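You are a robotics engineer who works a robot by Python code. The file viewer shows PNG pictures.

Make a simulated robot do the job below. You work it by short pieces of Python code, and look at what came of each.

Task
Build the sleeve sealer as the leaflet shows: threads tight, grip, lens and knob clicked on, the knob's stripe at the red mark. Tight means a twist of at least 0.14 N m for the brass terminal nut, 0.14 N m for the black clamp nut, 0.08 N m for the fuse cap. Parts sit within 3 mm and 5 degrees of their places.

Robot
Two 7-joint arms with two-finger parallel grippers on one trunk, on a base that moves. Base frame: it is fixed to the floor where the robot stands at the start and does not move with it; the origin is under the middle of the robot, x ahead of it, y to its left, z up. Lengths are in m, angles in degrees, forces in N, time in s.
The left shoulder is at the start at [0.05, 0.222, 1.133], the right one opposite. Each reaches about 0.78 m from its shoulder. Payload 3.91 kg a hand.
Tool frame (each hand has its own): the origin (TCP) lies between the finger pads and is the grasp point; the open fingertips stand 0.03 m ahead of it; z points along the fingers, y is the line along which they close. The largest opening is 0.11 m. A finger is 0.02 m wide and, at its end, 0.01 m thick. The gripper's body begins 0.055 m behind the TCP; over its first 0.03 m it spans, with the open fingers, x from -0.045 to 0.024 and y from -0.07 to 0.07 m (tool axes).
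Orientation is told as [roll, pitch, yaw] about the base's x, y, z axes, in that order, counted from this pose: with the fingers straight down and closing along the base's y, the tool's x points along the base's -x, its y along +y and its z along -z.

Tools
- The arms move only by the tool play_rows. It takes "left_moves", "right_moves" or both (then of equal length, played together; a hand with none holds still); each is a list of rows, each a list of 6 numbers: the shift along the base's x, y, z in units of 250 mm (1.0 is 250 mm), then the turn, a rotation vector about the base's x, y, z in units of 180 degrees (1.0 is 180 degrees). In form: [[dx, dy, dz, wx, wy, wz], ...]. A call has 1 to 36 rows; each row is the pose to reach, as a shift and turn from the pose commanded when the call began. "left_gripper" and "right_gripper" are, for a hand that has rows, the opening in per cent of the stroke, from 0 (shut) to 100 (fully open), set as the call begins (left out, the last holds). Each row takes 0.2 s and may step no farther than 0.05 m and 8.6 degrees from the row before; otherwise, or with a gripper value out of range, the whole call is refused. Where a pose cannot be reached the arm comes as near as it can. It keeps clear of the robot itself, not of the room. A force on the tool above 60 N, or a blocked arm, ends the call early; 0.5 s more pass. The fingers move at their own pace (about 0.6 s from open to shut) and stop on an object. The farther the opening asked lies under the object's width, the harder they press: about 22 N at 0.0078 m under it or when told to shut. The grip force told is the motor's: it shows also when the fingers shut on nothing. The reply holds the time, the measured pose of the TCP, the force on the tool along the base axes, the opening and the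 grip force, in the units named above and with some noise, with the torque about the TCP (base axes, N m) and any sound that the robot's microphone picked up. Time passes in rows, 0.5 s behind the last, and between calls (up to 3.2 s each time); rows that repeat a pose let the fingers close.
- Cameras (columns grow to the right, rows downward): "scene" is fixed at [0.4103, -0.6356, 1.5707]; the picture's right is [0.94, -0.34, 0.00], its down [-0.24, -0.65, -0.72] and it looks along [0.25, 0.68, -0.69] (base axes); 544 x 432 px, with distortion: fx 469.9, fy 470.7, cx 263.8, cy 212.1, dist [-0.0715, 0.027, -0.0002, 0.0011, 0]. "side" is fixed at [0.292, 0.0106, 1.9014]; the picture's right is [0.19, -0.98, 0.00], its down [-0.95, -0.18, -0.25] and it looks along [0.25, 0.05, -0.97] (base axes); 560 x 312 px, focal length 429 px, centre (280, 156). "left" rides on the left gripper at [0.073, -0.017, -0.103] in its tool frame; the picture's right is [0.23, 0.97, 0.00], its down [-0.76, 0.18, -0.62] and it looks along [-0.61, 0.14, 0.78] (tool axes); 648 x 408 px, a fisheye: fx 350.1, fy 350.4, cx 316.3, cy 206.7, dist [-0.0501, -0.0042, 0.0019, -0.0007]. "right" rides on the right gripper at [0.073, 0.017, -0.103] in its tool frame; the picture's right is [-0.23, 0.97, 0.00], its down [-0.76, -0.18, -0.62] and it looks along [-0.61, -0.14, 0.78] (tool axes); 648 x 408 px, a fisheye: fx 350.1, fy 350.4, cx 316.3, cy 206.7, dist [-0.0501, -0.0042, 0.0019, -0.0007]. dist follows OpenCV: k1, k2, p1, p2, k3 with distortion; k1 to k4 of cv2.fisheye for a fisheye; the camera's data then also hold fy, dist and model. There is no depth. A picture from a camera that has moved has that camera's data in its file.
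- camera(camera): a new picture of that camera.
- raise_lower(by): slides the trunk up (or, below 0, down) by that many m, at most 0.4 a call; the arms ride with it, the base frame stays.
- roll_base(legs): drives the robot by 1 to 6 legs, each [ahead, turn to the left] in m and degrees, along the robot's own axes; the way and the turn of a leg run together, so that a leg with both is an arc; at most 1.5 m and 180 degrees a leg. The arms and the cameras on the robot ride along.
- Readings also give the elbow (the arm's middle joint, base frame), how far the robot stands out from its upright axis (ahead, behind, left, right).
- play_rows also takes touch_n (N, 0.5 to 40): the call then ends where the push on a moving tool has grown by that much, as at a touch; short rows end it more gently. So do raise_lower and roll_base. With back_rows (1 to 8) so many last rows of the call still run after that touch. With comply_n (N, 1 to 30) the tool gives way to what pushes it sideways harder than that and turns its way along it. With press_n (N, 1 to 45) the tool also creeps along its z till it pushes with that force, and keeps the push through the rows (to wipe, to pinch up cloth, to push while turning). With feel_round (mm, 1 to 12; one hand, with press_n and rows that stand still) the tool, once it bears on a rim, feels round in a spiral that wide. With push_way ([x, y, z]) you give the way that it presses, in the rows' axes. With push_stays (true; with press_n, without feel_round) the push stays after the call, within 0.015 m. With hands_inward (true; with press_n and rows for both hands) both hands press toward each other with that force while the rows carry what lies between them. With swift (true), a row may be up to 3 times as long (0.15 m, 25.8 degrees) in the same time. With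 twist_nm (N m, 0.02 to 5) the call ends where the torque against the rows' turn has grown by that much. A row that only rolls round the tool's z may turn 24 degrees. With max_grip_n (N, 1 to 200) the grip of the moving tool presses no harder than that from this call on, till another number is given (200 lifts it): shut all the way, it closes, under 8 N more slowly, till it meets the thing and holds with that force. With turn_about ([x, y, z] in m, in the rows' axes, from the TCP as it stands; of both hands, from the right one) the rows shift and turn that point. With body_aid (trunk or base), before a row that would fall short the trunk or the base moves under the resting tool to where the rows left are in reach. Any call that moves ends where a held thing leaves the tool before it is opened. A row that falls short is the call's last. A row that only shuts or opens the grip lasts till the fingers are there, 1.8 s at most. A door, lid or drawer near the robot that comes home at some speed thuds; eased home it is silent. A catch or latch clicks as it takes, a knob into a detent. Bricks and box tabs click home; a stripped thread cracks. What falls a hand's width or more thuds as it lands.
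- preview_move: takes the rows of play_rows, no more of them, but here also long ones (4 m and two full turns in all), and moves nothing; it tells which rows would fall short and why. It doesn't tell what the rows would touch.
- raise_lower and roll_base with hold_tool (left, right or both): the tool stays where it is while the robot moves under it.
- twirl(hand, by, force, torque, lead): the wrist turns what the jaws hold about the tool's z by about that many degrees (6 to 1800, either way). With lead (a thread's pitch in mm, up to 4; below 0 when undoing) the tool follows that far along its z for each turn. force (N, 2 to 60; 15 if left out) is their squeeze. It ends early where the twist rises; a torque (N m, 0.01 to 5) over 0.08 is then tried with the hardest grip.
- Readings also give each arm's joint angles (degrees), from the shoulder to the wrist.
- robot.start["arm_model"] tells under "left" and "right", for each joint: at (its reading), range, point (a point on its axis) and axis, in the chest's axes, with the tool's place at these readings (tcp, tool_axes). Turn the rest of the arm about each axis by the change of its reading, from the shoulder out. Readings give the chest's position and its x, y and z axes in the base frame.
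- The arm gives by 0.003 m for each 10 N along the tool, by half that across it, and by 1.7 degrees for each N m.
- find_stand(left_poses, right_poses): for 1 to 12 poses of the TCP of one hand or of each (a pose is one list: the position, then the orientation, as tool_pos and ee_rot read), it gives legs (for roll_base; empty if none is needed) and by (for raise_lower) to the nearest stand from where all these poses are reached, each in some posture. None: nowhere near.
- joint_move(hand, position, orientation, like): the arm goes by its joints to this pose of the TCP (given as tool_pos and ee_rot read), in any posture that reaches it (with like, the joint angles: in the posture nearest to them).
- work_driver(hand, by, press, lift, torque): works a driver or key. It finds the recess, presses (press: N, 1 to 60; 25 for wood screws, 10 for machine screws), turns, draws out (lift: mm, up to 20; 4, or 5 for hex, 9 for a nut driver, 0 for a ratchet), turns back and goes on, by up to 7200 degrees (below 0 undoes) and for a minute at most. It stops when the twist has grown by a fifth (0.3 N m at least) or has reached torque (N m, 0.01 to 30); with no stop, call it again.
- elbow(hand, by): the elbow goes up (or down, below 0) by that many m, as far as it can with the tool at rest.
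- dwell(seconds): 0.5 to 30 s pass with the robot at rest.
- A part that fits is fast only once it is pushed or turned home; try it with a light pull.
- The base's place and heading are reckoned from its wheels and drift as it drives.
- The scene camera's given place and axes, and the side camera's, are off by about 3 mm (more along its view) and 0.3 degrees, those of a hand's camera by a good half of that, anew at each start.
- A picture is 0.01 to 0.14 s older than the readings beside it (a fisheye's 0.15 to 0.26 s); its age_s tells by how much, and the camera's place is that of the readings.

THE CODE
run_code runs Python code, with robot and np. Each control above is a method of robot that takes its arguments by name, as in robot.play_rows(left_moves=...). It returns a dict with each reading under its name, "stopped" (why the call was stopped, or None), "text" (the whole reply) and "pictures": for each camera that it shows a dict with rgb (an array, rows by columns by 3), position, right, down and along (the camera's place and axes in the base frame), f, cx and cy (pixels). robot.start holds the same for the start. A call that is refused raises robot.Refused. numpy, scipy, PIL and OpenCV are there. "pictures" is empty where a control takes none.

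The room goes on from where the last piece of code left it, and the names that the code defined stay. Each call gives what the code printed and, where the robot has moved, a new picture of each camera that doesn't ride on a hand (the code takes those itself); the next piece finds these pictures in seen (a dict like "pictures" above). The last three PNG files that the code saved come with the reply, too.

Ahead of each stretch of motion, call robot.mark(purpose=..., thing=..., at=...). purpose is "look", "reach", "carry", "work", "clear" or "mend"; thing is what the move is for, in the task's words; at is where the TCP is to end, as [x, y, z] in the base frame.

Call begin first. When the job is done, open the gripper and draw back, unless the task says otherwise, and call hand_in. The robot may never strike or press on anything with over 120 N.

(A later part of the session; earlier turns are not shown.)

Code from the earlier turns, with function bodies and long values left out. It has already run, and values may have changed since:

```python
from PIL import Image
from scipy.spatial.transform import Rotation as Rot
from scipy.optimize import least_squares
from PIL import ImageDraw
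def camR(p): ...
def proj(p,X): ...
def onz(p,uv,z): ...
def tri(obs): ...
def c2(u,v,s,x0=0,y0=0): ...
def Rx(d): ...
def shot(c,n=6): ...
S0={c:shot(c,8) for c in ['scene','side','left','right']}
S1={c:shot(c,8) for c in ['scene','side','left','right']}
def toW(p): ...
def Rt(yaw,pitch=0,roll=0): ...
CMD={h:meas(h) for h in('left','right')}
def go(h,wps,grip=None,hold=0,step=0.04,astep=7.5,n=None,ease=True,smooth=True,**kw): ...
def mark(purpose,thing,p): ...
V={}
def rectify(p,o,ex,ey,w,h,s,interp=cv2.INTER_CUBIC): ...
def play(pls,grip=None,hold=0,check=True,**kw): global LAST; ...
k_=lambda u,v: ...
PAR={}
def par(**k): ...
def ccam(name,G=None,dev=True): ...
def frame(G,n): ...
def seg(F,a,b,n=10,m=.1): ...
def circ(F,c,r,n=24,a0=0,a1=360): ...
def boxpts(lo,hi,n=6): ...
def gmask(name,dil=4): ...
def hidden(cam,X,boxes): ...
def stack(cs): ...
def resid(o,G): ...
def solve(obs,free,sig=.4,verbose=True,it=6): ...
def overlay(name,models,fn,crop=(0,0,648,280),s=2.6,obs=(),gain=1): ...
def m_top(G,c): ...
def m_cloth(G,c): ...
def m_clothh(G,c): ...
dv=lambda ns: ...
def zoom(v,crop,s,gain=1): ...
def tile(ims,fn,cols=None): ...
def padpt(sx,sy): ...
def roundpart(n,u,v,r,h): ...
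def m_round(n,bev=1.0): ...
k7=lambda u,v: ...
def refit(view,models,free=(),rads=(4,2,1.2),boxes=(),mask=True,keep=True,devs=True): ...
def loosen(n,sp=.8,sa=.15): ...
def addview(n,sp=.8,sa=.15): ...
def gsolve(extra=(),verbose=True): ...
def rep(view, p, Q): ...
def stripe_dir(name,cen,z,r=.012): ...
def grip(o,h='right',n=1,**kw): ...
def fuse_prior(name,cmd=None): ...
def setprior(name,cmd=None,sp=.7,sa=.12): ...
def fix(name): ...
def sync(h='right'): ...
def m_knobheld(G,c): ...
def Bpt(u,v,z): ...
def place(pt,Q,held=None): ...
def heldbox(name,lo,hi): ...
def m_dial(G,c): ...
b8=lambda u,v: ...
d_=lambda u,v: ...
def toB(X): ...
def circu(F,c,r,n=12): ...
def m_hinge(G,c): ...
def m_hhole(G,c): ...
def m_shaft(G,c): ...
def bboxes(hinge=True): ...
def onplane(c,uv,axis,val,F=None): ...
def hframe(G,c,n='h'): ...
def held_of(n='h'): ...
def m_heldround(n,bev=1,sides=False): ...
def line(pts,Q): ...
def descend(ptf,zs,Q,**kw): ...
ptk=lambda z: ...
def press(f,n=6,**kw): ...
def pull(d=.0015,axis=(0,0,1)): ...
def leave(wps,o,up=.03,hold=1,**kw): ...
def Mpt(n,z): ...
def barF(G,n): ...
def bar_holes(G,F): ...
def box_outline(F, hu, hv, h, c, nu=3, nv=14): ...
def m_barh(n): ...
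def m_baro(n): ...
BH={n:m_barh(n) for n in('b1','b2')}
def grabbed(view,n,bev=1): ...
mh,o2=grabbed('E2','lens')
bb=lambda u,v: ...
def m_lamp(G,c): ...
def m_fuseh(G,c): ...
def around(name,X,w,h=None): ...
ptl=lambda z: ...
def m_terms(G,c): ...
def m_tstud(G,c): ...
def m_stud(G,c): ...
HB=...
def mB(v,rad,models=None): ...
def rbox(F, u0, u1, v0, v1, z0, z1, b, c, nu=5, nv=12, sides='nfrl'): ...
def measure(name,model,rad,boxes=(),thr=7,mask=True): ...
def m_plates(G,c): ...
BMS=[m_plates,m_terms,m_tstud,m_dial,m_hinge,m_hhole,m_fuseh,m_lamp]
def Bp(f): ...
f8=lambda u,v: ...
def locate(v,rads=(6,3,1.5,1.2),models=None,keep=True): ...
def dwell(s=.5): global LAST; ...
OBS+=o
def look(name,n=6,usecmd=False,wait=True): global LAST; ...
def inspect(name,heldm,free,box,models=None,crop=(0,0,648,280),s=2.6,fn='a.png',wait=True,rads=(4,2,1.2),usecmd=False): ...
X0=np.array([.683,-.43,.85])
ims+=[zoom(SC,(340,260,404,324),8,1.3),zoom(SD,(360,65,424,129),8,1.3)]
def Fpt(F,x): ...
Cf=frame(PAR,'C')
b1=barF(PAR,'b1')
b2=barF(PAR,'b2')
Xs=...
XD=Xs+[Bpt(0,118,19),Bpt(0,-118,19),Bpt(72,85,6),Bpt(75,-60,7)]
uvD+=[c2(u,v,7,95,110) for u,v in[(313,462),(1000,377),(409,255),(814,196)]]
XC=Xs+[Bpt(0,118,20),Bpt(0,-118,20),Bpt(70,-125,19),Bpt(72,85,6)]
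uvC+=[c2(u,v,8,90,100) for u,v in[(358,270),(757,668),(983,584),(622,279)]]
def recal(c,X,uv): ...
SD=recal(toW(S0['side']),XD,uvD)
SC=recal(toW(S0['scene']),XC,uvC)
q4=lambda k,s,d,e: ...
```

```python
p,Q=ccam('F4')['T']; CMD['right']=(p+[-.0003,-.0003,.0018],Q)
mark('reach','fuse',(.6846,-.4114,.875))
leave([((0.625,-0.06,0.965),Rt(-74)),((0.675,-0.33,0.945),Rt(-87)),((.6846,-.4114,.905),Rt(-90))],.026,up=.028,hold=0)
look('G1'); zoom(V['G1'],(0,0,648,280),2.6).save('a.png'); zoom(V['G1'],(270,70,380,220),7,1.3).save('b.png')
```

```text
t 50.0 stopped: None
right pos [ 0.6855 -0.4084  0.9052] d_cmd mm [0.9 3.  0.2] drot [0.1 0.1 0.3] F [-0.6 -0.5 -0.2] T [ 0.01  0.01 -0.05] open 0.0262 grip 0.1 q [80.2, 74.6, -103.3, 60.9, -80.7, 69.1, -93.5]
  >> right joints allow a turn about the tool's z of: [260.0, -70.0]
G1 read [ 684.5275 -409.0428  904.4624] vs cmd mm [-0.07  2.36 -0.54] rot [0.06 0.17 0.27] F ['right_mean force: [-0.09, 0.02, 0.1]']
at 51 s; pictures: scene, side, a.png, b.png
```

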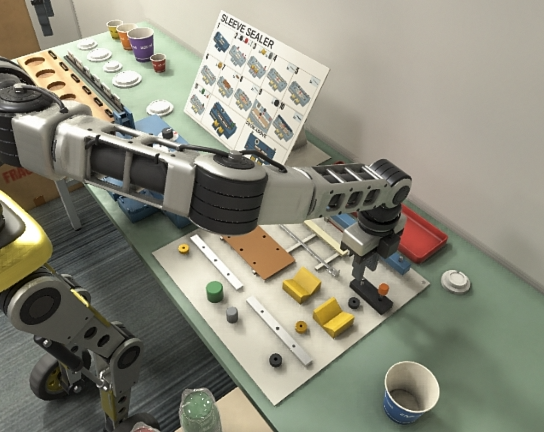

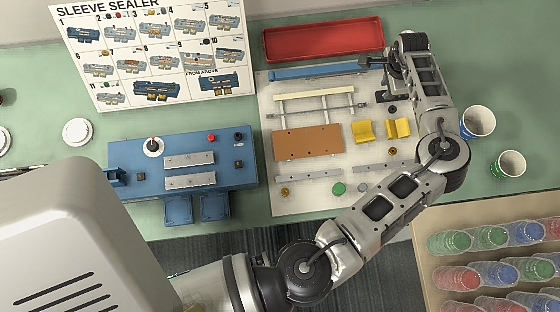

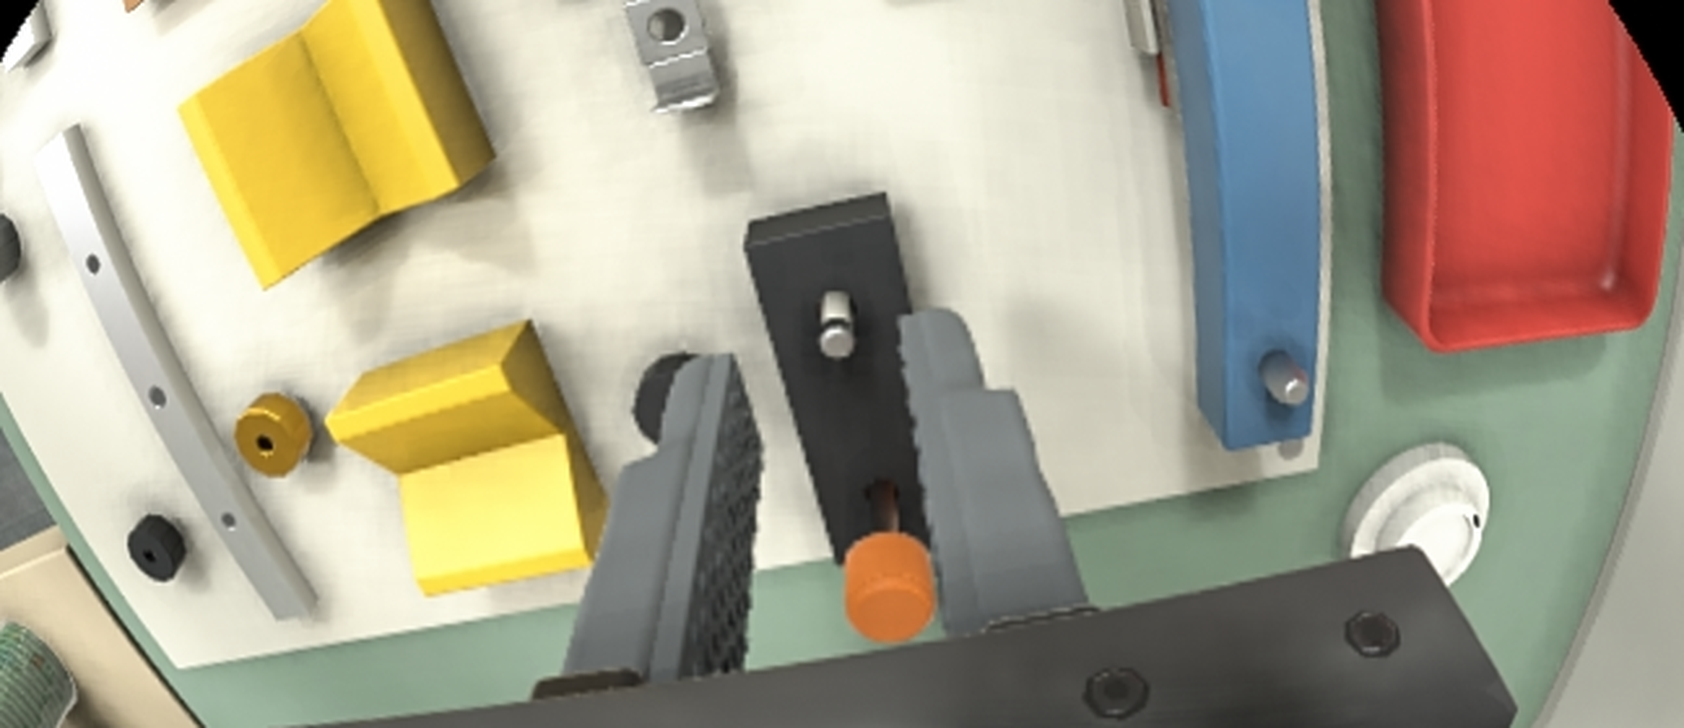

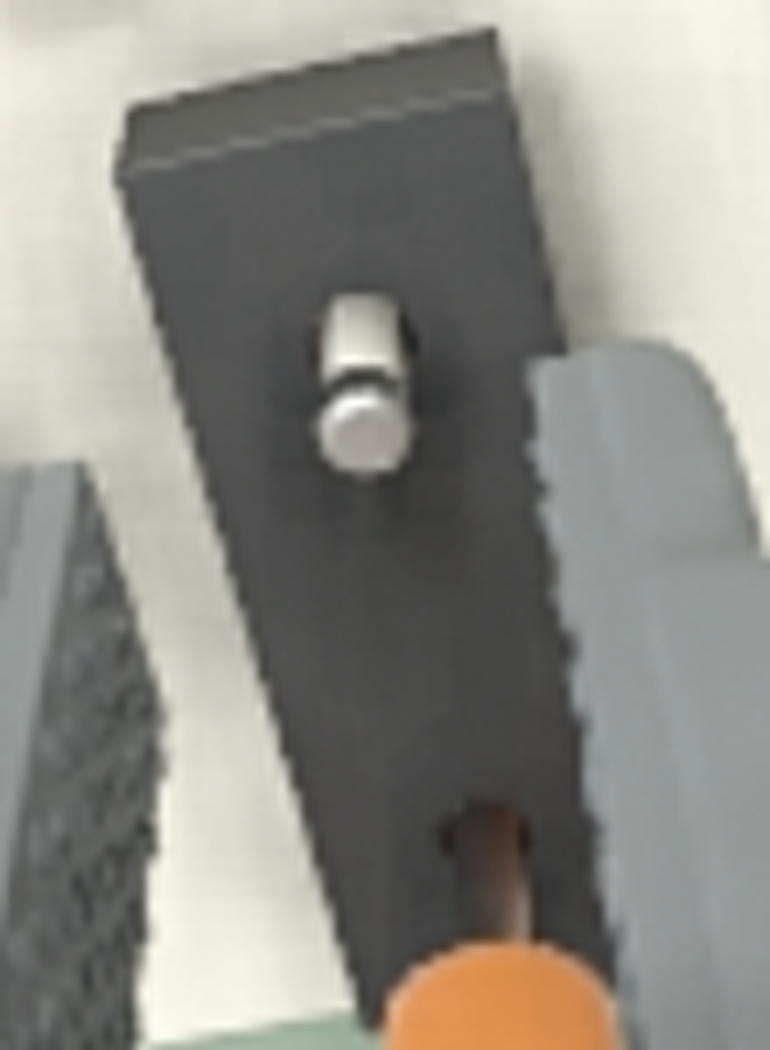

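```python
o=refit('G1',[BH['b2']],rads=(3,2,1.2))
g1=lambda u,v:(ccam('G1'),c2(u,v,2.6)); g7=lambda u,v:(ccam('G1'),c2(u,v,7,270,70))
print('fuse top',*tri([g7(365,433)]+q4((320,283),(819,265),(183,664),(712,738))))
print('fuse foot',onz(ccam('G1'),c2(363,335,7,270,70),.838), 'block top corners',onz(ccam('G1'),c2(117,177,7,270,70),.838),onz(ccam('G1'),c2(507,90,7,270,70),.838),'bottom',onz(ccam('G1'),c2(128,105,7,270,70),.8229),onz(ccam('G1'),c2(496,28,7,270,70),.8229))
sD=lambda u,v:(SD,c2(u,v,6,250,10)); sC=lambda u,v:(SC,c2(u,v,4,140,150))
print('pin head top',*tri([g1(890,602),sC(975,550),sD(930,465)]))
print('post',*tri([g1(1292,388),sC(1045,431),sD(818,301)]))
print('brass2',*tri([g1(264,443),sC(644,704),sD(857,845)]))
print('black1',*tri([g1(149,554),sC(542,836),sD(942,1015)]))
print('eyelet R',*tri([g1(666,24),sC(772,484),sD(665,571)]))
for n,a in dict(cr1_nr=((266,290),(648,583),(636,795)),cr1_nl=((180,105),(573,517),(610,700))).items(): pass
print('cr1 near right top',*tri([g1(266,290),sC(648,584)])); print('cr1 near left top',*tri([g1(180,105),sC(572,520)])); print('cr1 far right bottom',onz(ccam('G1'),c2(495,157,2.6),.8229)); print('cr1 groove right',*tri([g1(380,214),sC(683,579)]))
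print('cr2 near right top',*tri([g1(425,596),sC(778,724)])); print('cr2 far right top',*tri([g1(590,567),sC(856,677)])); print('cr2 near left top',*tri([g1(325,420),sC(695,641)])); print('cr2 far left top',*tri([g1(500,360),sC(771,591)]));print('cr2 far left bottom',onz(ccam('G1'),c2(530,321,2.6),.8229))
```

```text
G1:30/0.16
G1 dev [0.1, -0.08, -0.27, 0.05, -0.03, 0.05]
fuse top [ 0.685  -0.4117  0.8533] [[-1.8, -0.7], [-0.3, 0.2], [0.1, -0.4], [0.7, 0.1], [-0.3, -0.2]]
fuse foot [ 0.686  -0.4114  0.838 ] block top corners [ 0.6711 -0.3946  0.838 ] [ 0.7004 -0.3942  0.838 ] bottom [ 0.671  -0.3939  0.8229] [ 0.7006 -0.3939  0.8229]
pin head top [ 0.6852 -0.4587  0.8761] [[-1.8, 0.3], [0.5, 0.1], [-0.3, -0.1]]
post [ 0.7701 -0.428   0.8702] [[-1.9, -0.4], [0.2, -0.1], [-0.0, -0.2]]
brass2 [ 0.5319 -0.409   0.8344] [[-0.1, 0.2], [0.1, 0.0], [-0.1, 0.0]]
black1 [ 0.4548 -0.4314  0.834 ] [[-0.1, -0.2], [-0.3, 0.1], [0.1, -0.2]]
eyelet R [ 0.6673 -0.3486  0.8296] [[1.9, 3.2], [-0.4, -0.3], [-0.4, 0.2]]
cr1 near right top [ 0.5687 -0.3676  0.8487] [[-0.1, -0.1], [0.1, 0.0]]
cr1 near left top [ 0.5645 -0.3177  0.848 ] [[-0.8, -0.6], [0.3, 0.2]]
cr1 far right bottom [ 0.6214 -0.3636  0.8229]
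cr1 groove right [ 0.5934 -0.3656  0.8299] [[0.5, 0.3], [-0.2, -0.1]]
cr2 near right top [ 0.5662 -0.4582  0.8473] [[-0.5, -0.3], [0.2, 0.0]]
cr2 far right top [ 0.613  -0.4609  0.8437] [[-1.1, -0.7], [0.5, 0.0]]
cr2 near left top [ 0.5661 -0.4032  0.8468] [[0.1, 0.0], [-0.0, -0.0]]
cr2 far left top [ 0.6145 -0.403   0.8435] [[-0.4, -0.2], [0.1, 0.0]]
cr2 far left bottom [ 0.6152 -0.4039  0.8229]
at 51 s; pictures: none, as the robot has not moved
```

```python
fix('G1')
ft=onz(ccam('G1'),c2(365,433,7,270,70),.8535); print(ft)
go('right',[((ft[0],ft[1],.8735),Rt(-90))],grip=.018,step=.015); grip(0,max_grip_n=10)
look('G2',usecmd=True); o=refit('G2',[BH['b2']],rads=(3,2,1.2),keep=False)
zoom(V['G2'],(260,90,380,240),7,1.3).save('b.png')
```

```text
fix G1 [ 684.6304 -409.1203  904.1936] vs cmd mm [ 0.03  2.28 -0.81] rot [0.11 0.14 0.33]
[ 0.6858 -0.4122  0.8535]
t 51.8 stopped: None
right pos [ 0.6847 -0.4142  0.874 ] d_cmd mm [-1.1 -2.   0.5] drot [-0.1 -0.1 -0.3] F [0.7 0.1 0.5] T [-0.02 -0.    0.01] open 0.0182 grip 0.1 q [75.3, 71.9, -103.7, 56.7, -78.2, 64.3, -95.1]
  >> right joints allow a turn about the tool's z of: [270.0, -70.0]
t 53.2 stopped: None
right pos [ 0.6847 -0.4141  0.8741] d_cmd mm [-1.1 -1.9  0.6] drot [-0.1 -0.2 -0.3] F [ 0.5  0.2 -0.1] T [-0.01  0.03  0.  ] open 0.0057 grip 11.5 q [75.3, 71.9, -103.7, 56.7, -78.2, 64.3, -95.1]
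  >> left_mean force: [0.0, 0.01, 0.12]
  >> right_mean force: [0.14, -0.41, 0.05]
  >> right joints allow a turn about the tool's z of: [270.0, -70.0]
G2 read [ 685.3777 -413.5909  873.3699] vs cmd mm [-0.4  -1.44 -0.13] rot [-0.12 -0.08 -0.2 ] F ['right_mean force: [-0.35, -0.02, -0.08]']

G2:30/0.07
G2 dev [0.11, 0.47, -0.4, -0.01, -0.04, -0.07]
at 54 s; pictures: scene, side, b.png
```

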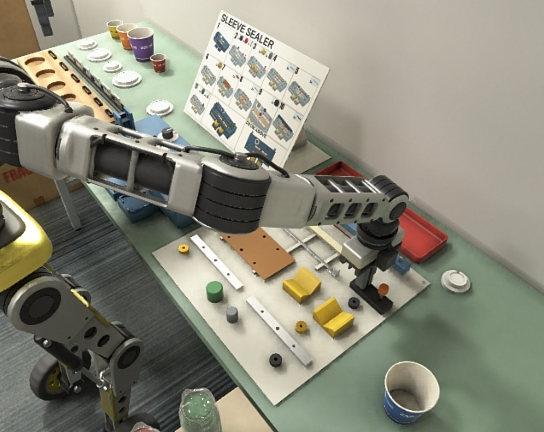

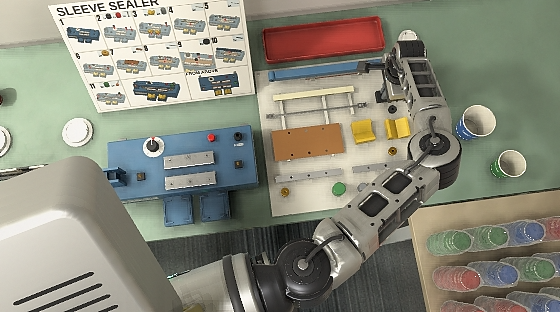

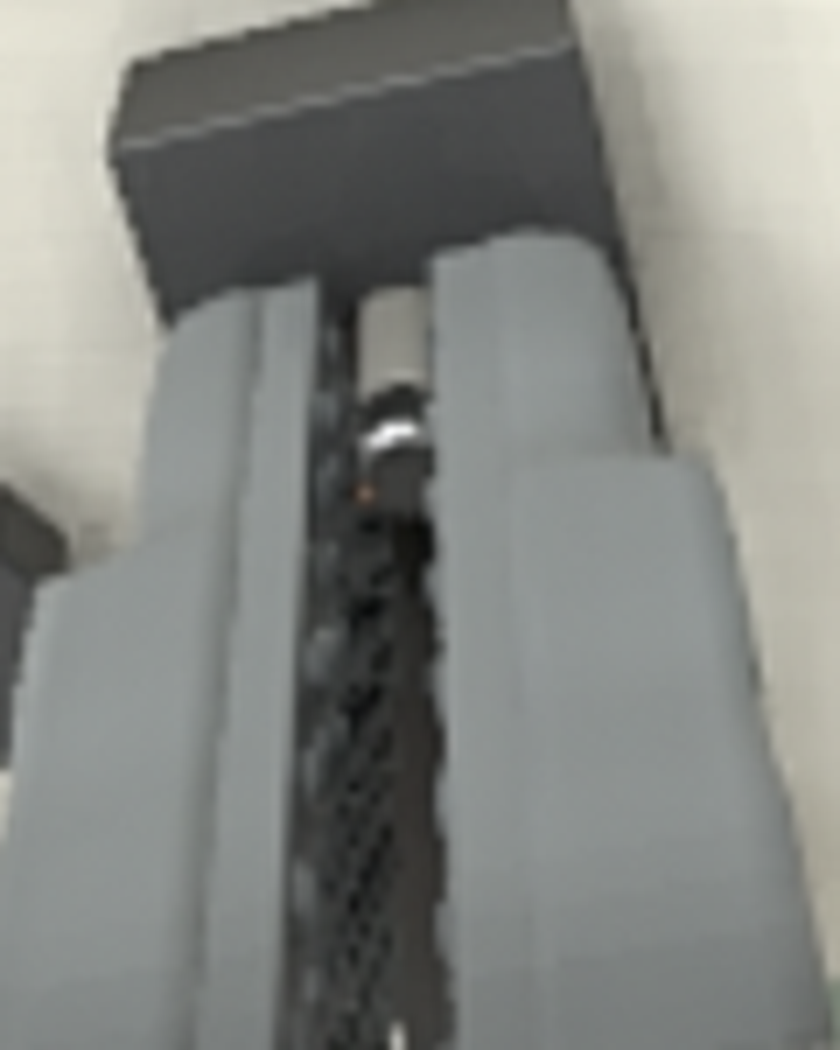

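```python
def fix(name,g=.65,gr=.4):
    p,Q=ccam(name)['T']; p0,Q0=CMD['right']; rv=Rot.from_matrix(Q@Q0.T).as_rotvec()
    print('fix',name,p*1e3,'vs cmd mm',np.round((p-p0)*1e3,2),'rot',np.round(np.degrees(rv),2)); CMD['right']=(p0+g*(p-p0),Rot.from_rotvec(gr*rv).as_matrix()@Q0)
p,Q=ccam('G2')['T']; top=onz(ccam('G2'),c2(398,478,7,260,90),.8535); print(Q.T@(top-p)*1e3, Q.T@(onz(ccam('G2'),c2(398,330,7,260,90),.838)-p)*1e3)
fix('G2')
HELD=np.array([.0008,0,.0505]); ptf=lambda z:Bpt(70,-124.9,z); Qf=Rt(-70)
p,Q=CMD['right']
mark('carry','fuse',place(ptf(3),Qf)[0])
go('right',[(p+[0,0,.026],Q),(p+[0,.004,.05],Q),((0.645,-0.22,0.965),Rt(-80)),place(ptf(50),Qf)+(),place(ptf(30),Qf)])
look('G3'); HB['G3']=((-3,-3.2,18),(4,3.2,52)); o=locate('G3',(4,2,1.2))
overlay('G3',BMS,'a.png',obs=o); overlay('G3',[m_fuseh],'b.png',(270,70,360,190),9,gain=1.6)
```

```text
[ 0.6316 -0.5557 19.4715] [ 2.4246 -0.1357 34.9684]
fix G2 [ 685.4894 -413.1249  872.974 ] vs cmd mm [-0.29 -0.97 -0.53] rot [-0.13 -0.12 -0.26]
t 57.1 stopped: None
right pos [ 0.6034 -0.0198  0.9618] d_cmd mm [0.4 0.6 3. ] drot [ 0.03 -0.09  0.1 ] F [-0.4  0.4 -0.1] T [-0.01  0.   -0.01] open 0.0057 grip 11.6 q [88.3, 50.3, -100.7, 113.0, -96.0, 79.3, -34.9]
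  >> right joints allow a turn about the tool's z of: [210.0, -130.0]
G3 read [603.2005 -20.4616 961.5   ] vs cmd mm [ 0.19 -0.07  2.69] rot [-0.04 -0.19  0.21] F ['right_mean force: [-0.44, 0.02, -0.11]']
G3 dev [-0.9, -0.25, -1.47, 0.03, -0.01, -0.01] n 69 med 0.19
at 58 s; pictures: scene, side, a.png, b.png
```

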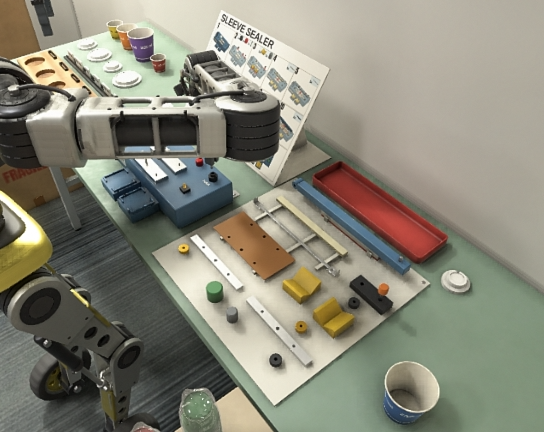

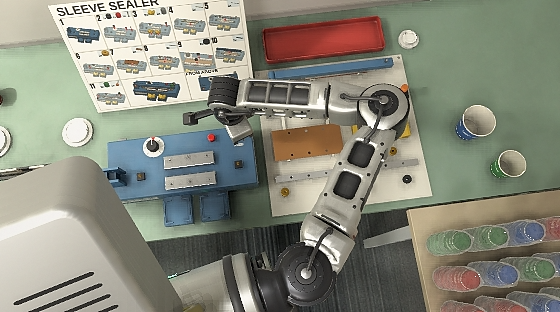

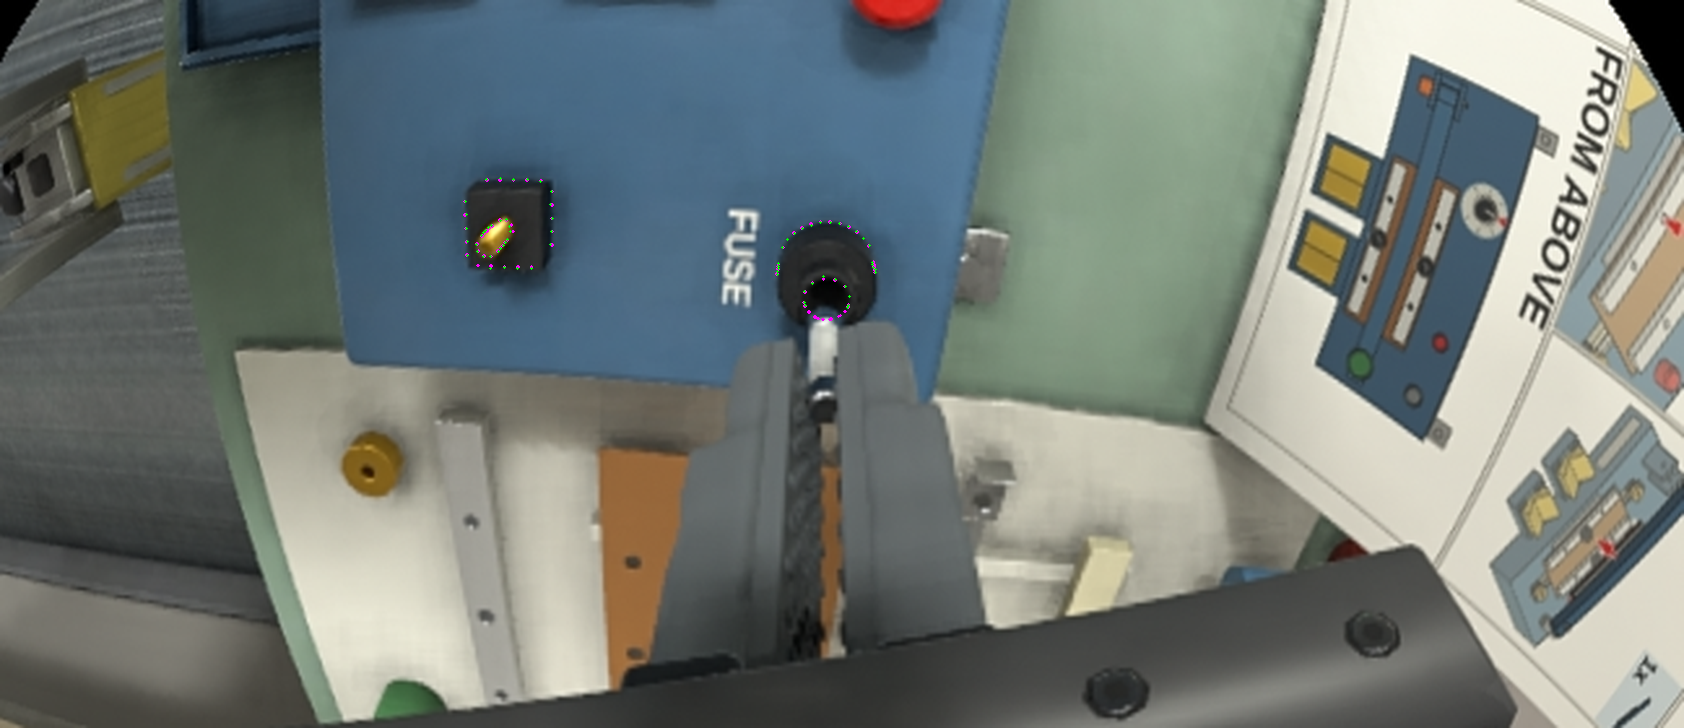

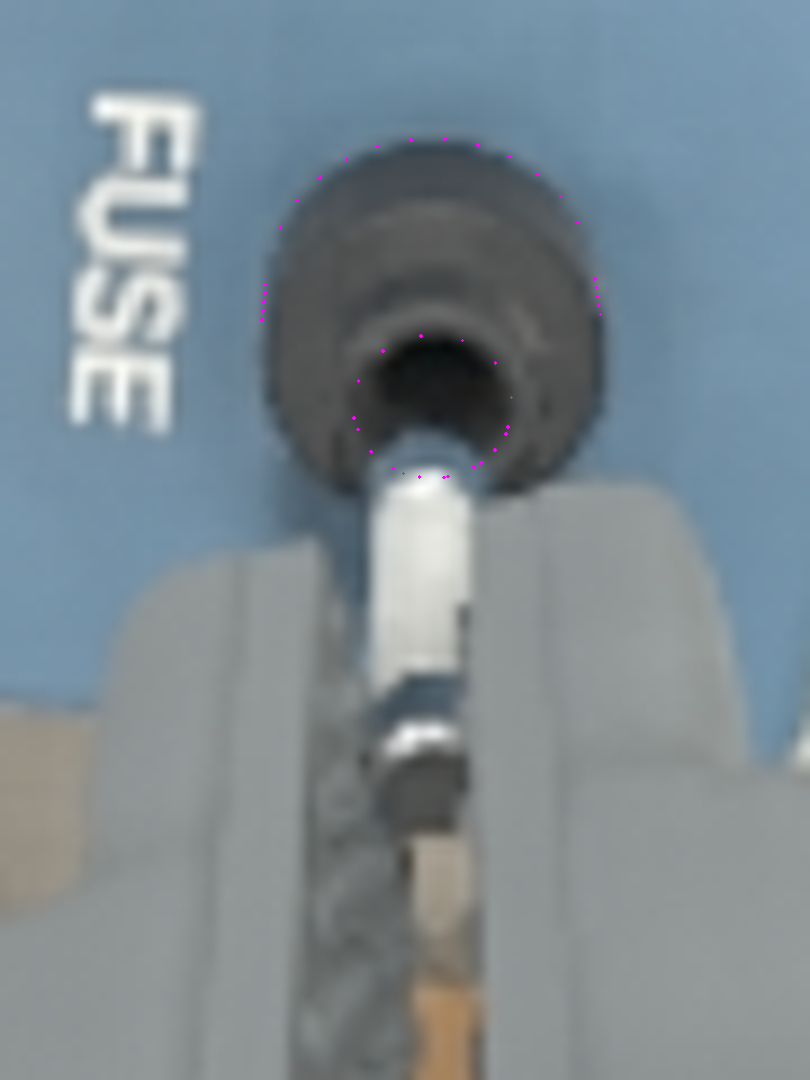

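```python
c=ccam('G3'); p,Q=c['T']; TF=(p*1e3,Q)
g9=lambda u,v:c2(u,v,9,270,70)
for z in(46,48,50): print('bottom near edge',onplane(c,g9(425,428),2,z,TF))
for z in(18,19.5): print('top centre',onplane(c,g9(425,788),2,z,TF),'top cap near lower edge',onplane(c,g9(425,677),2,z+6,TF))
print('hole centre in B',onplane(c,g9(434,406),2,18.7),'tcp in B',toB(p))
def cam_now(base,name,n=10):
    o=dict(base); o['rgb']=shot(name,n)['rgb']; return o
s=cam_now(SC,'scene'); uv=proj(s,[p+Q@np.array([1,0,z])*1e-3 for z in(30,40,50)]); print(uv)
u,v=np.round(uv[1]).astype(int); im=zoom(s,(u-20,v-20,u+20,v+20),20,1.3); d=ImageDraw.Draw(im)
for x,y in (uv-[u-20,v-20]+.5)*20: d.line((x+40,y,x+70,y),fill=(255,0,255))
im.save('a.png')
```

```text
bottom near edge [ 7.0205  1.0982 46.    ]
bottom near edge [ 6.1558  0.9011 48.    ]
bottom near edge [ 5.2911  0.704  50.    ]
top centre [ 1.7914 -0.143  18.    ] top cap near lower edge [ 4.1758  0.4144 24.    ]
top centre [ 0.9302 -0.3399 19.5   ] top cap near lower edge [ 3.3828  0.2332 25.5   ]
hole centre in B [  69.6853 -125.0369   18.7   ] tcp in B [  69.5481 -125.9629   81.7246]
[[211.1367 161.0418]
 [211.4778 164.6364]
 [211.8148 168.1836]]
at 58 s; pictures: a.png
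```

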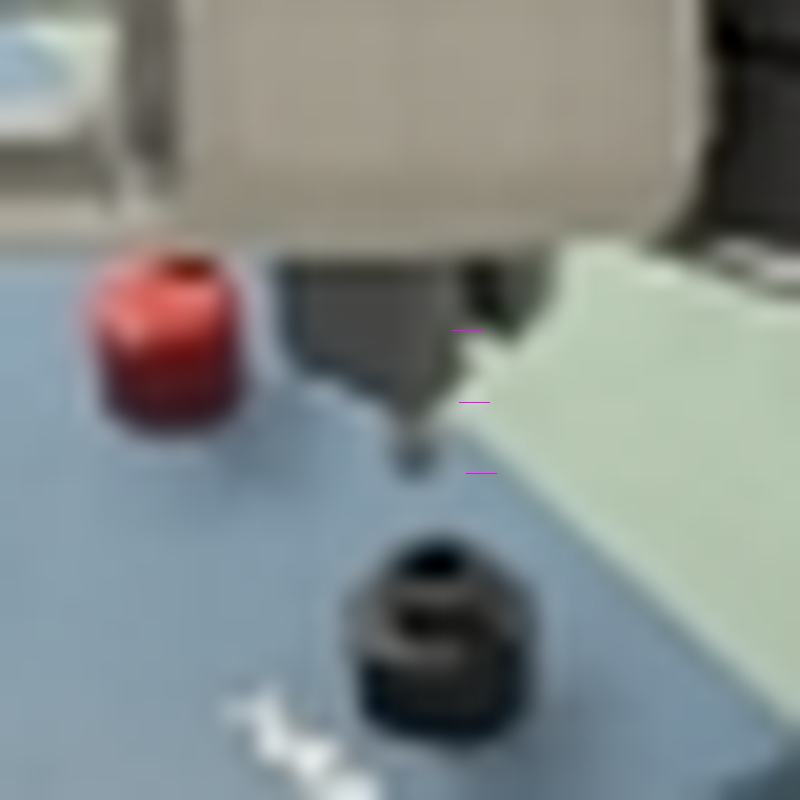

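```python
HELD=np.array([.0024,.00005,.0493]); fix('G3')
ptf=lambda z:Bpt(69.7,-125.0,z)
r=descend(ptf,[27,23,20,17,14,11,8,5,2,0.8],Qf,touch_n=2)
p,Q=CMD['right']; print(toB(p+Q@HELD))
```

```text
fix G3 [602.2976 -20.7104 960.0315] vs cmd mm [-0.72 -0.31  1.22] rot [-0.01 -0.2   0.2 ]
t 59.4 stopped: stopped in row 6 (right hand): the force on the tool changed by as much as was asked; the commanded pose now lies on the row's line, as far along as the tool got
right pos [ 0.6042 -0.0219  0.9437] d_cmd mm [ 1.   0.1 15.3] drot [ 0.36 -0.4   0.2 ] F [-0.   0.5  0.4] T [ 0.   -0.06 -0.01] open 0.0057 grip 11.7 q [86.1, 50.3, -101.6, 112.3, -98.2, 77.2, -35.1]
  >> right joints allow a turn about the tool's z of: [210.0, -130.0]
  >> stopped in row 6 (right hand): the force on the tool changed by as much as was asked; the commanded pose now lies on the row's line, as far along as the tool got
   synced [ 0.6033 -0.0216  0.9434]
[  70.0867 -124.3636   15.7896]
at 59 s; pictures: scene, side
```

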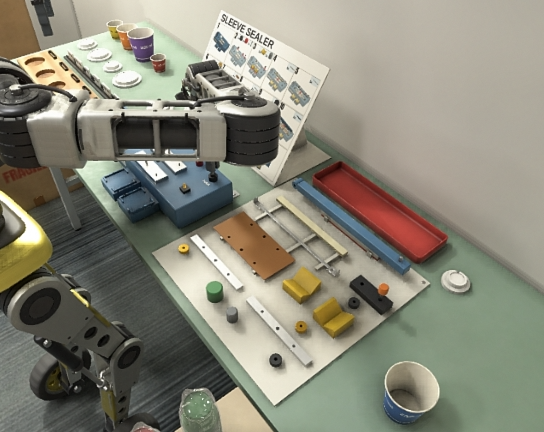

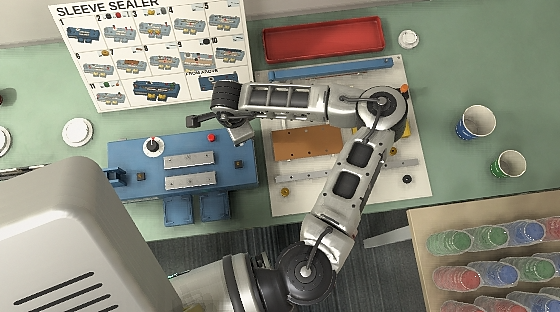

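```python
look('G4'); HB['G4']=HB['G3']; o=locate('G4',(3,2,1.2))
c=ccam('G4'); p,Q=c['T']; print('end in B',toB(p+Q@HELD))
tile([overlay('G3',[m_fuseh],None,(285,85,350,175),11,gain=1.8),overlay('G4',[m_fuseh],None,(285,85,350,175),11,gain=1.8)],'a.png')
```

```text
G4 read [602.9637 -22.0201 944.2835] vs cmd mm [-0.34 -0.4   0.9 ] rot [-0.33  0.23 -0.52] F ['right_mean force: [0.4, 1.89, -0.57]']
G4 dev [-0.46, -0.38, -1.61, 0.02, 0.05, 0.13] n 60 med 0.3
end in B [  69.0632 -125.4041   15.0631]
at 60 s; pictures: scene, side, a.png
```

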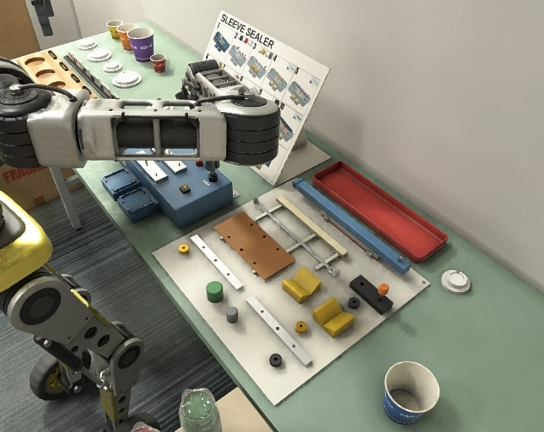

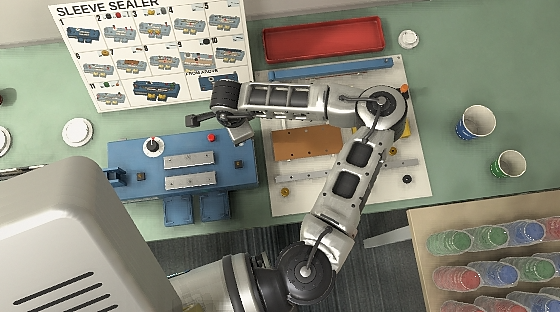

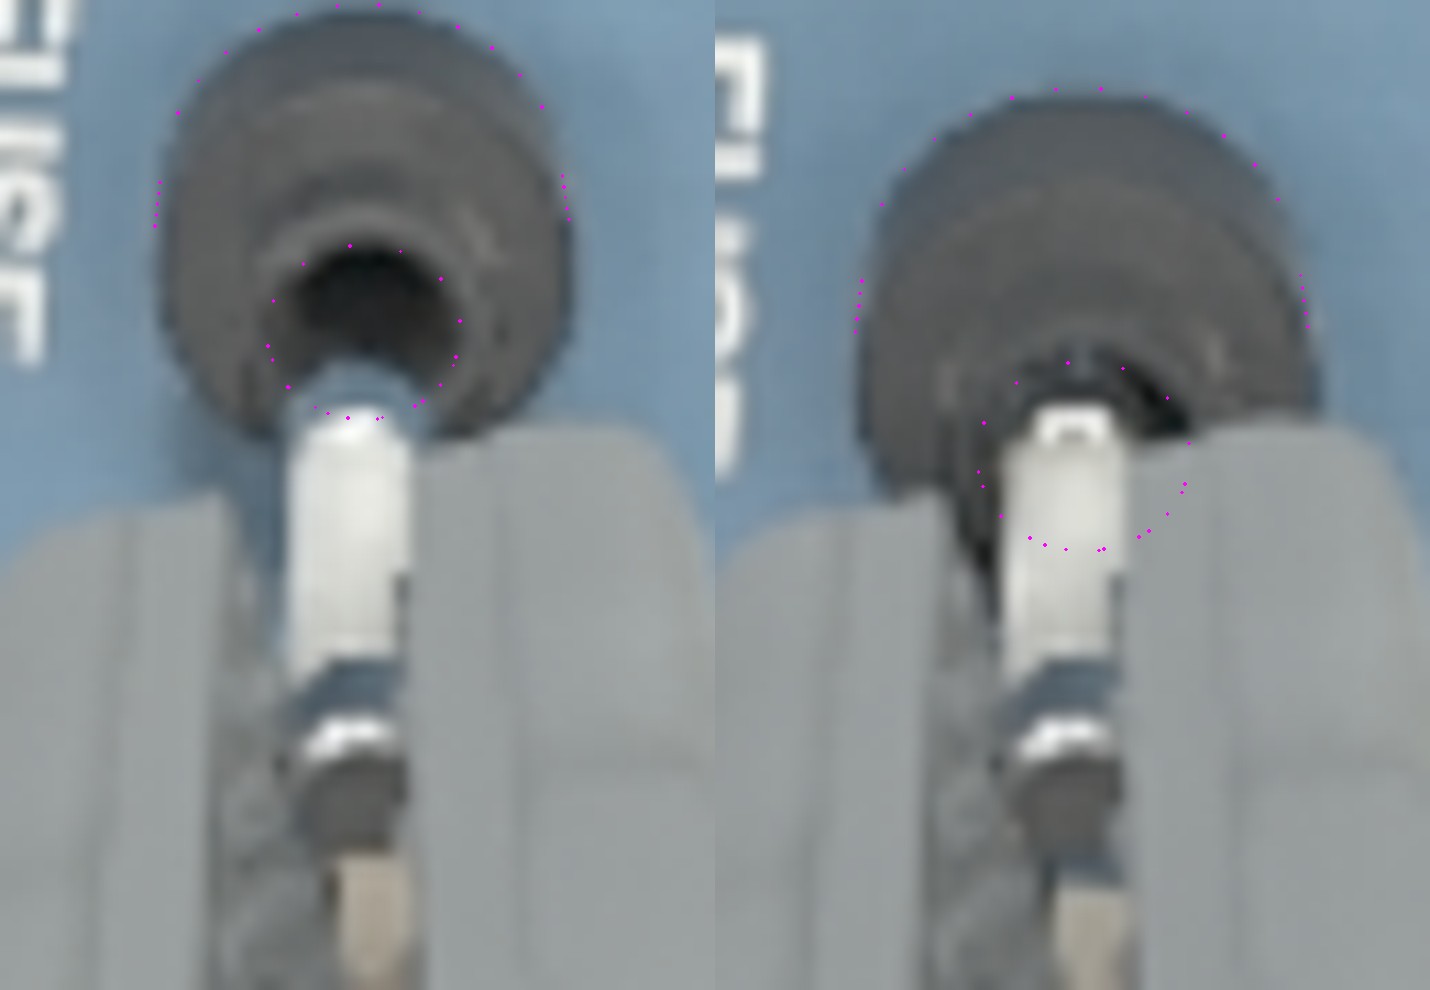

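```python
p,Q=CMD['right']; d=np.array([.0003,.0005,0])
r=play({'right':[(p+d+[0,0,-z*1e-3],Q) for z in(1.5,4,6.5,9,11.5,13.5,15,16)]},touch_n=3)
p,Q=CMD['right']; print(toB(p+Q@HELD))
```

```text
t 62.1 stopped: stopped in row 8 (right hand): the force on the tool changed by as much as was asked; the commanded pose now lies on the row's line, as far along as the tool got
right pos [ 0.6025 -0.0216  0.9296] d_cmd mm [-1.1 -0.5  2.2] drot [-0.38  0.32 -0.53] F [0.3 0.2 0.5] T [ 0.    0.01 -0.02] open 0.0057 grip 11.4 q [84.6, 49.4, -102.2, 110.9, -99.4, 76.3, -34.7]
  >> right joints allow a turn about the tool's z of: [210.0, -130.0]
  >> stopped in row 8 (right hand): the force on the tool changed by as much as was asked; the commanded pose now lies on the row's line, as far along as the tool got
   synced [ 0.6031 -0.0219  0.9296]
[  69.6739 -125.0125    1.9663]
at 62 s; pictures: scene, side
```

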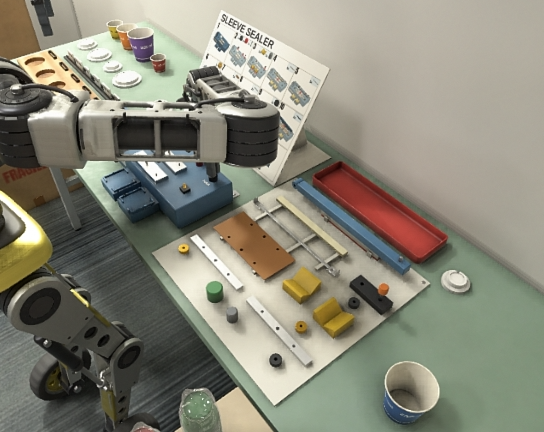

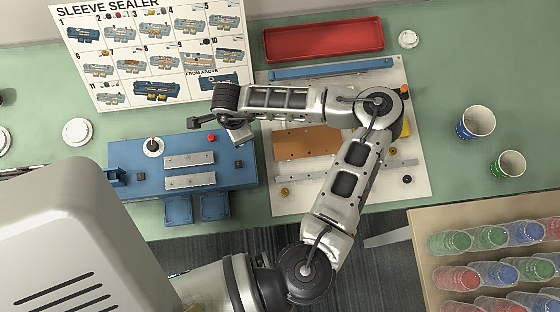

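```python
def topview(c,u0,u1,v0,v1,z,s=6,F=None,gain=1.3,grid=10):
    # picture: up = +u, left = +v ; mm in frame F
    F=F or frame(PAR,'B'); o=Fpt(F,(u1,v1,z)); a=rectify(c,o,-F[1][:,1],-F[1][:,0],(v1-v0)*1e-3,(u1-u0)*1e-3,s*1000)
    im=Image.fromarray((255*(a/255)**(1/gain)).astype(np.uint8)); d=ImageDraw.Draw(im)
    if grid:
        for u in np.arange(np.ceil(u0/grid)*grid,u1,grid): y=(u1-u)*s; d.line((0,y,8,y),fill=(255,255,0)); d.text((10,y-5),str(int(u)),fill=(255,255,0))
        for v in np.arange(np.ceil(v0/grid)*grid,v1,grid): x=(v1-v)*s; d.line((x,0,x,8),fill=(255,255,0)); d.text((x-8,10),str(int(v)),fill=(255,255,0))
    return im
zoom(V['K1'],(395,0,595,85),8,1.4).save('a.png'); zoom(V['F1'],(20,0,110,140),7,1.6).save('b.png')
s1=dict(SC); s1['rgb']=S1['scene']['rgb']; d1=dict(SD); d1['rgb']=S1['side']['rgb']
tile([topview(c,-125,-40,-90,90,-26,4.5) for c in(ccam('K1'),ccam('S0'),s1,d1)],'c.png',2)
```

```text
at 62 s; pictures: a.png, b.png, c.png
```

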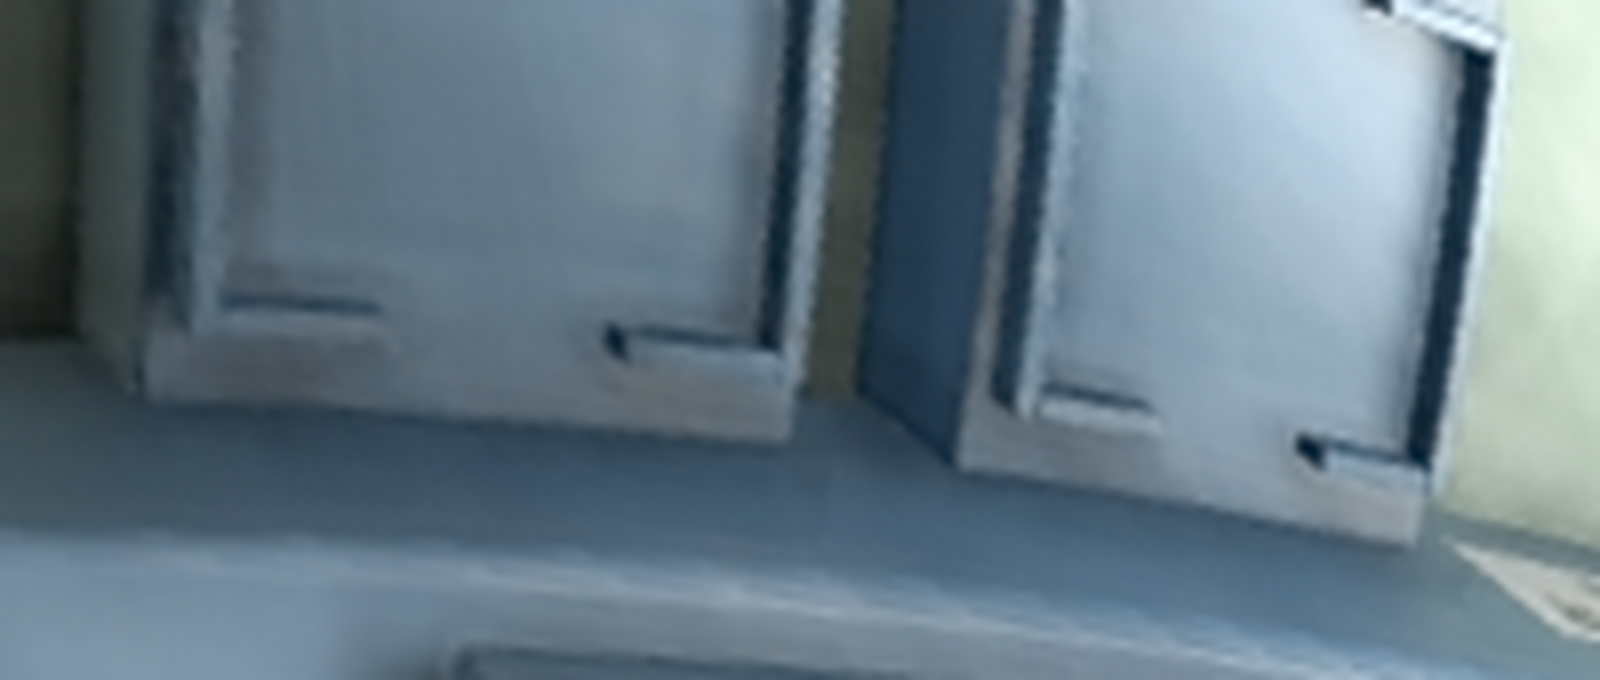

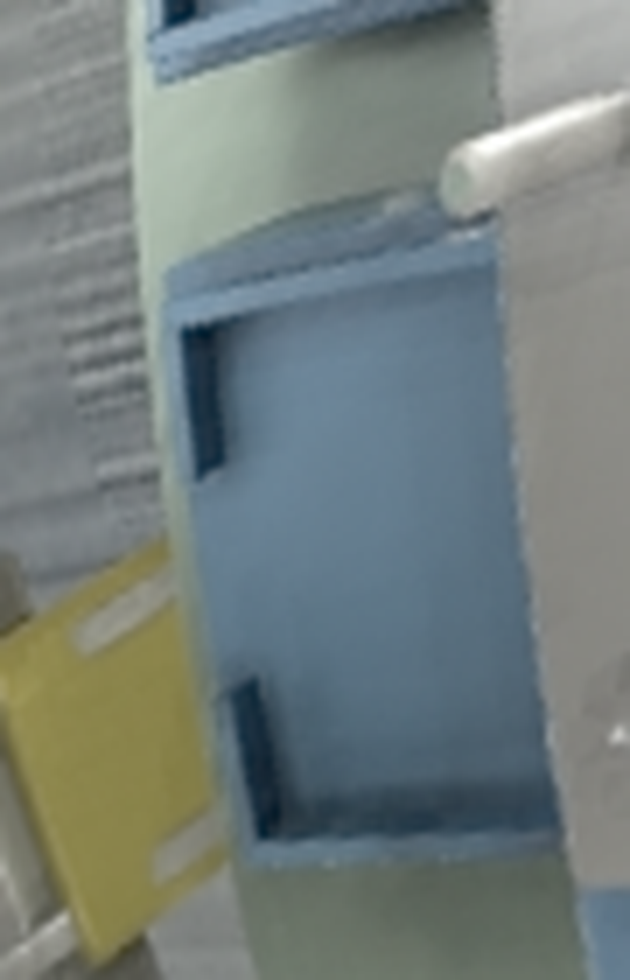

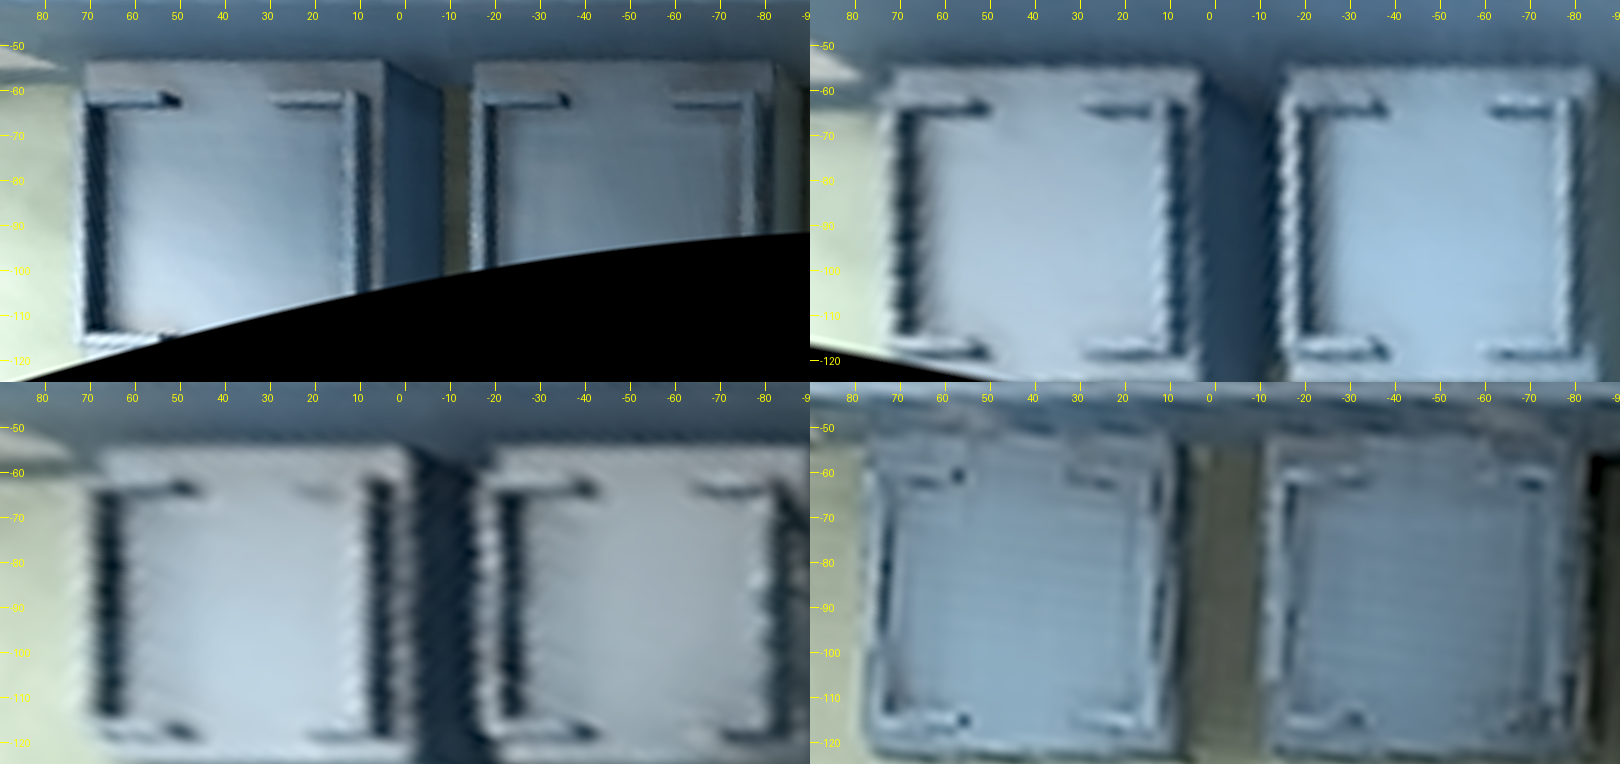

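```python
par(scu=(-88.5,3),scv=(44,2),shu=(25.5,2),shv=(28,2),sz=(-35,4),srh=(5,2),srt=(3,1))
def seatc(s,a,b,top): return Bp(lambda G:(G['scu']+a*G['shu'],s*G['scv']+b*G['shv'],G['sz']+top*G['srh']))
k8=lambda u,v:c2(u,v,8,395,0)[None]; f7=lambda u,v:c2(u,v,7,20,0)[None]
SP=[dict(view='K1',pt=seatc(1,1,1,1),m=k8(1430,466)),dict(view='K1',pt=seatc(1,-1,1,1),m=k8(1497,55)),dict(view='K1',pt=seatc(-1,1,1,1),m=k8(781,349)),dict(view='K1',pt=seatc(-1,1,-1,1),m=k8(222,310)),dict(view='K1',pt=seatc(1,1,-1,1),m=k8(1040,396)),
 dict(view='K1',pt=seatc(1,1,1,0),m=k8(1410,448),w=.5),dict(view='K1',pt=seatc(-1,1,1,0),m=k8(760,335),w=.5),
 dict(view='F1',pt=seatc(-1,-1,1,1),m=f7(183,328)),dict(view='F1',pt=seatc(-1,-1,-1,1),m=f7(258,842)),dict(view='F1',pt=seatc(-1,-1,-1,0),m=f7(286,800),w=.3),dict(view='F1',pt=seatc(1,-1,-1,1),m=f7(167,28))]
solve(SP,['scu','scv','shu','shv','sz','srh']); print([resid(o,PAR).round(1) for o in SP])
def m_seat(G,c):
    F=frame(G,'B'); d=F[1].T@(c['position']*1e3-F[0]); o=[]; z=G['sz']+G['srh']; t=G['srt']
    for s in(1,-1):
        cu,cv=G['scu'],s*G['scv']
        for b in(1,-1):
            for e,face in((cv+b*G['shv'],-b),(cv+b*(G['shv']+t),b)):
                X,T=seg(F,(cu-G['shu'],e,z),(cu+G['shu'],e,z),8,.06)
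                if face*(d[1]-e)<15: T=T*np.nan
                o.append((X,T))
            for a in(1,-1):
                e=cu+a*G['shu']; X,T=seg(F,(e,cv+b*14,z),(e,cv+b*(G['shv']-3),z),3,.05)
                if -a*(d[0]-e)<15: T=T*np.nan
                o.append((X,T))
    return o
tile([overlay('K1',[m_seat],None,(395,0,595,85),6,gain=1.4),overlay('F3',[m_seat],None,(20,0,220,140),5,gain=1.5)],'a.png',1)
```

```text
scu=-87.63(0.14) scv=44.94(0.13) shu=25.38(0.17) shv=28.91(0.13) sz=-34.46(0.67) srh=5.30(0.68)
K1:2/0.32  K1:2/0.56  K1:2/0.41  K1:2/0.37  K1:2/0.29  K1:2/0.34  K1:2/0.18  F1:2/0.44  F1:2/0.12  F1:2/0.41  F1:2/0.32
[array([-0.1,  0.6]), array([-0.5,  0.6]), array([-0.3,  0.5]), array([-0.1, -0.6]), array([ 0. , -0.6]), array([-0.4,  0.3]), array([-0.3,  0.1]), array([-0.5, -0.4]), array([ 0.1, -0.2]), array([-0. ,  0.8]), array([-0.5, -0.2])]
at 62 s; pictures: a.png
```

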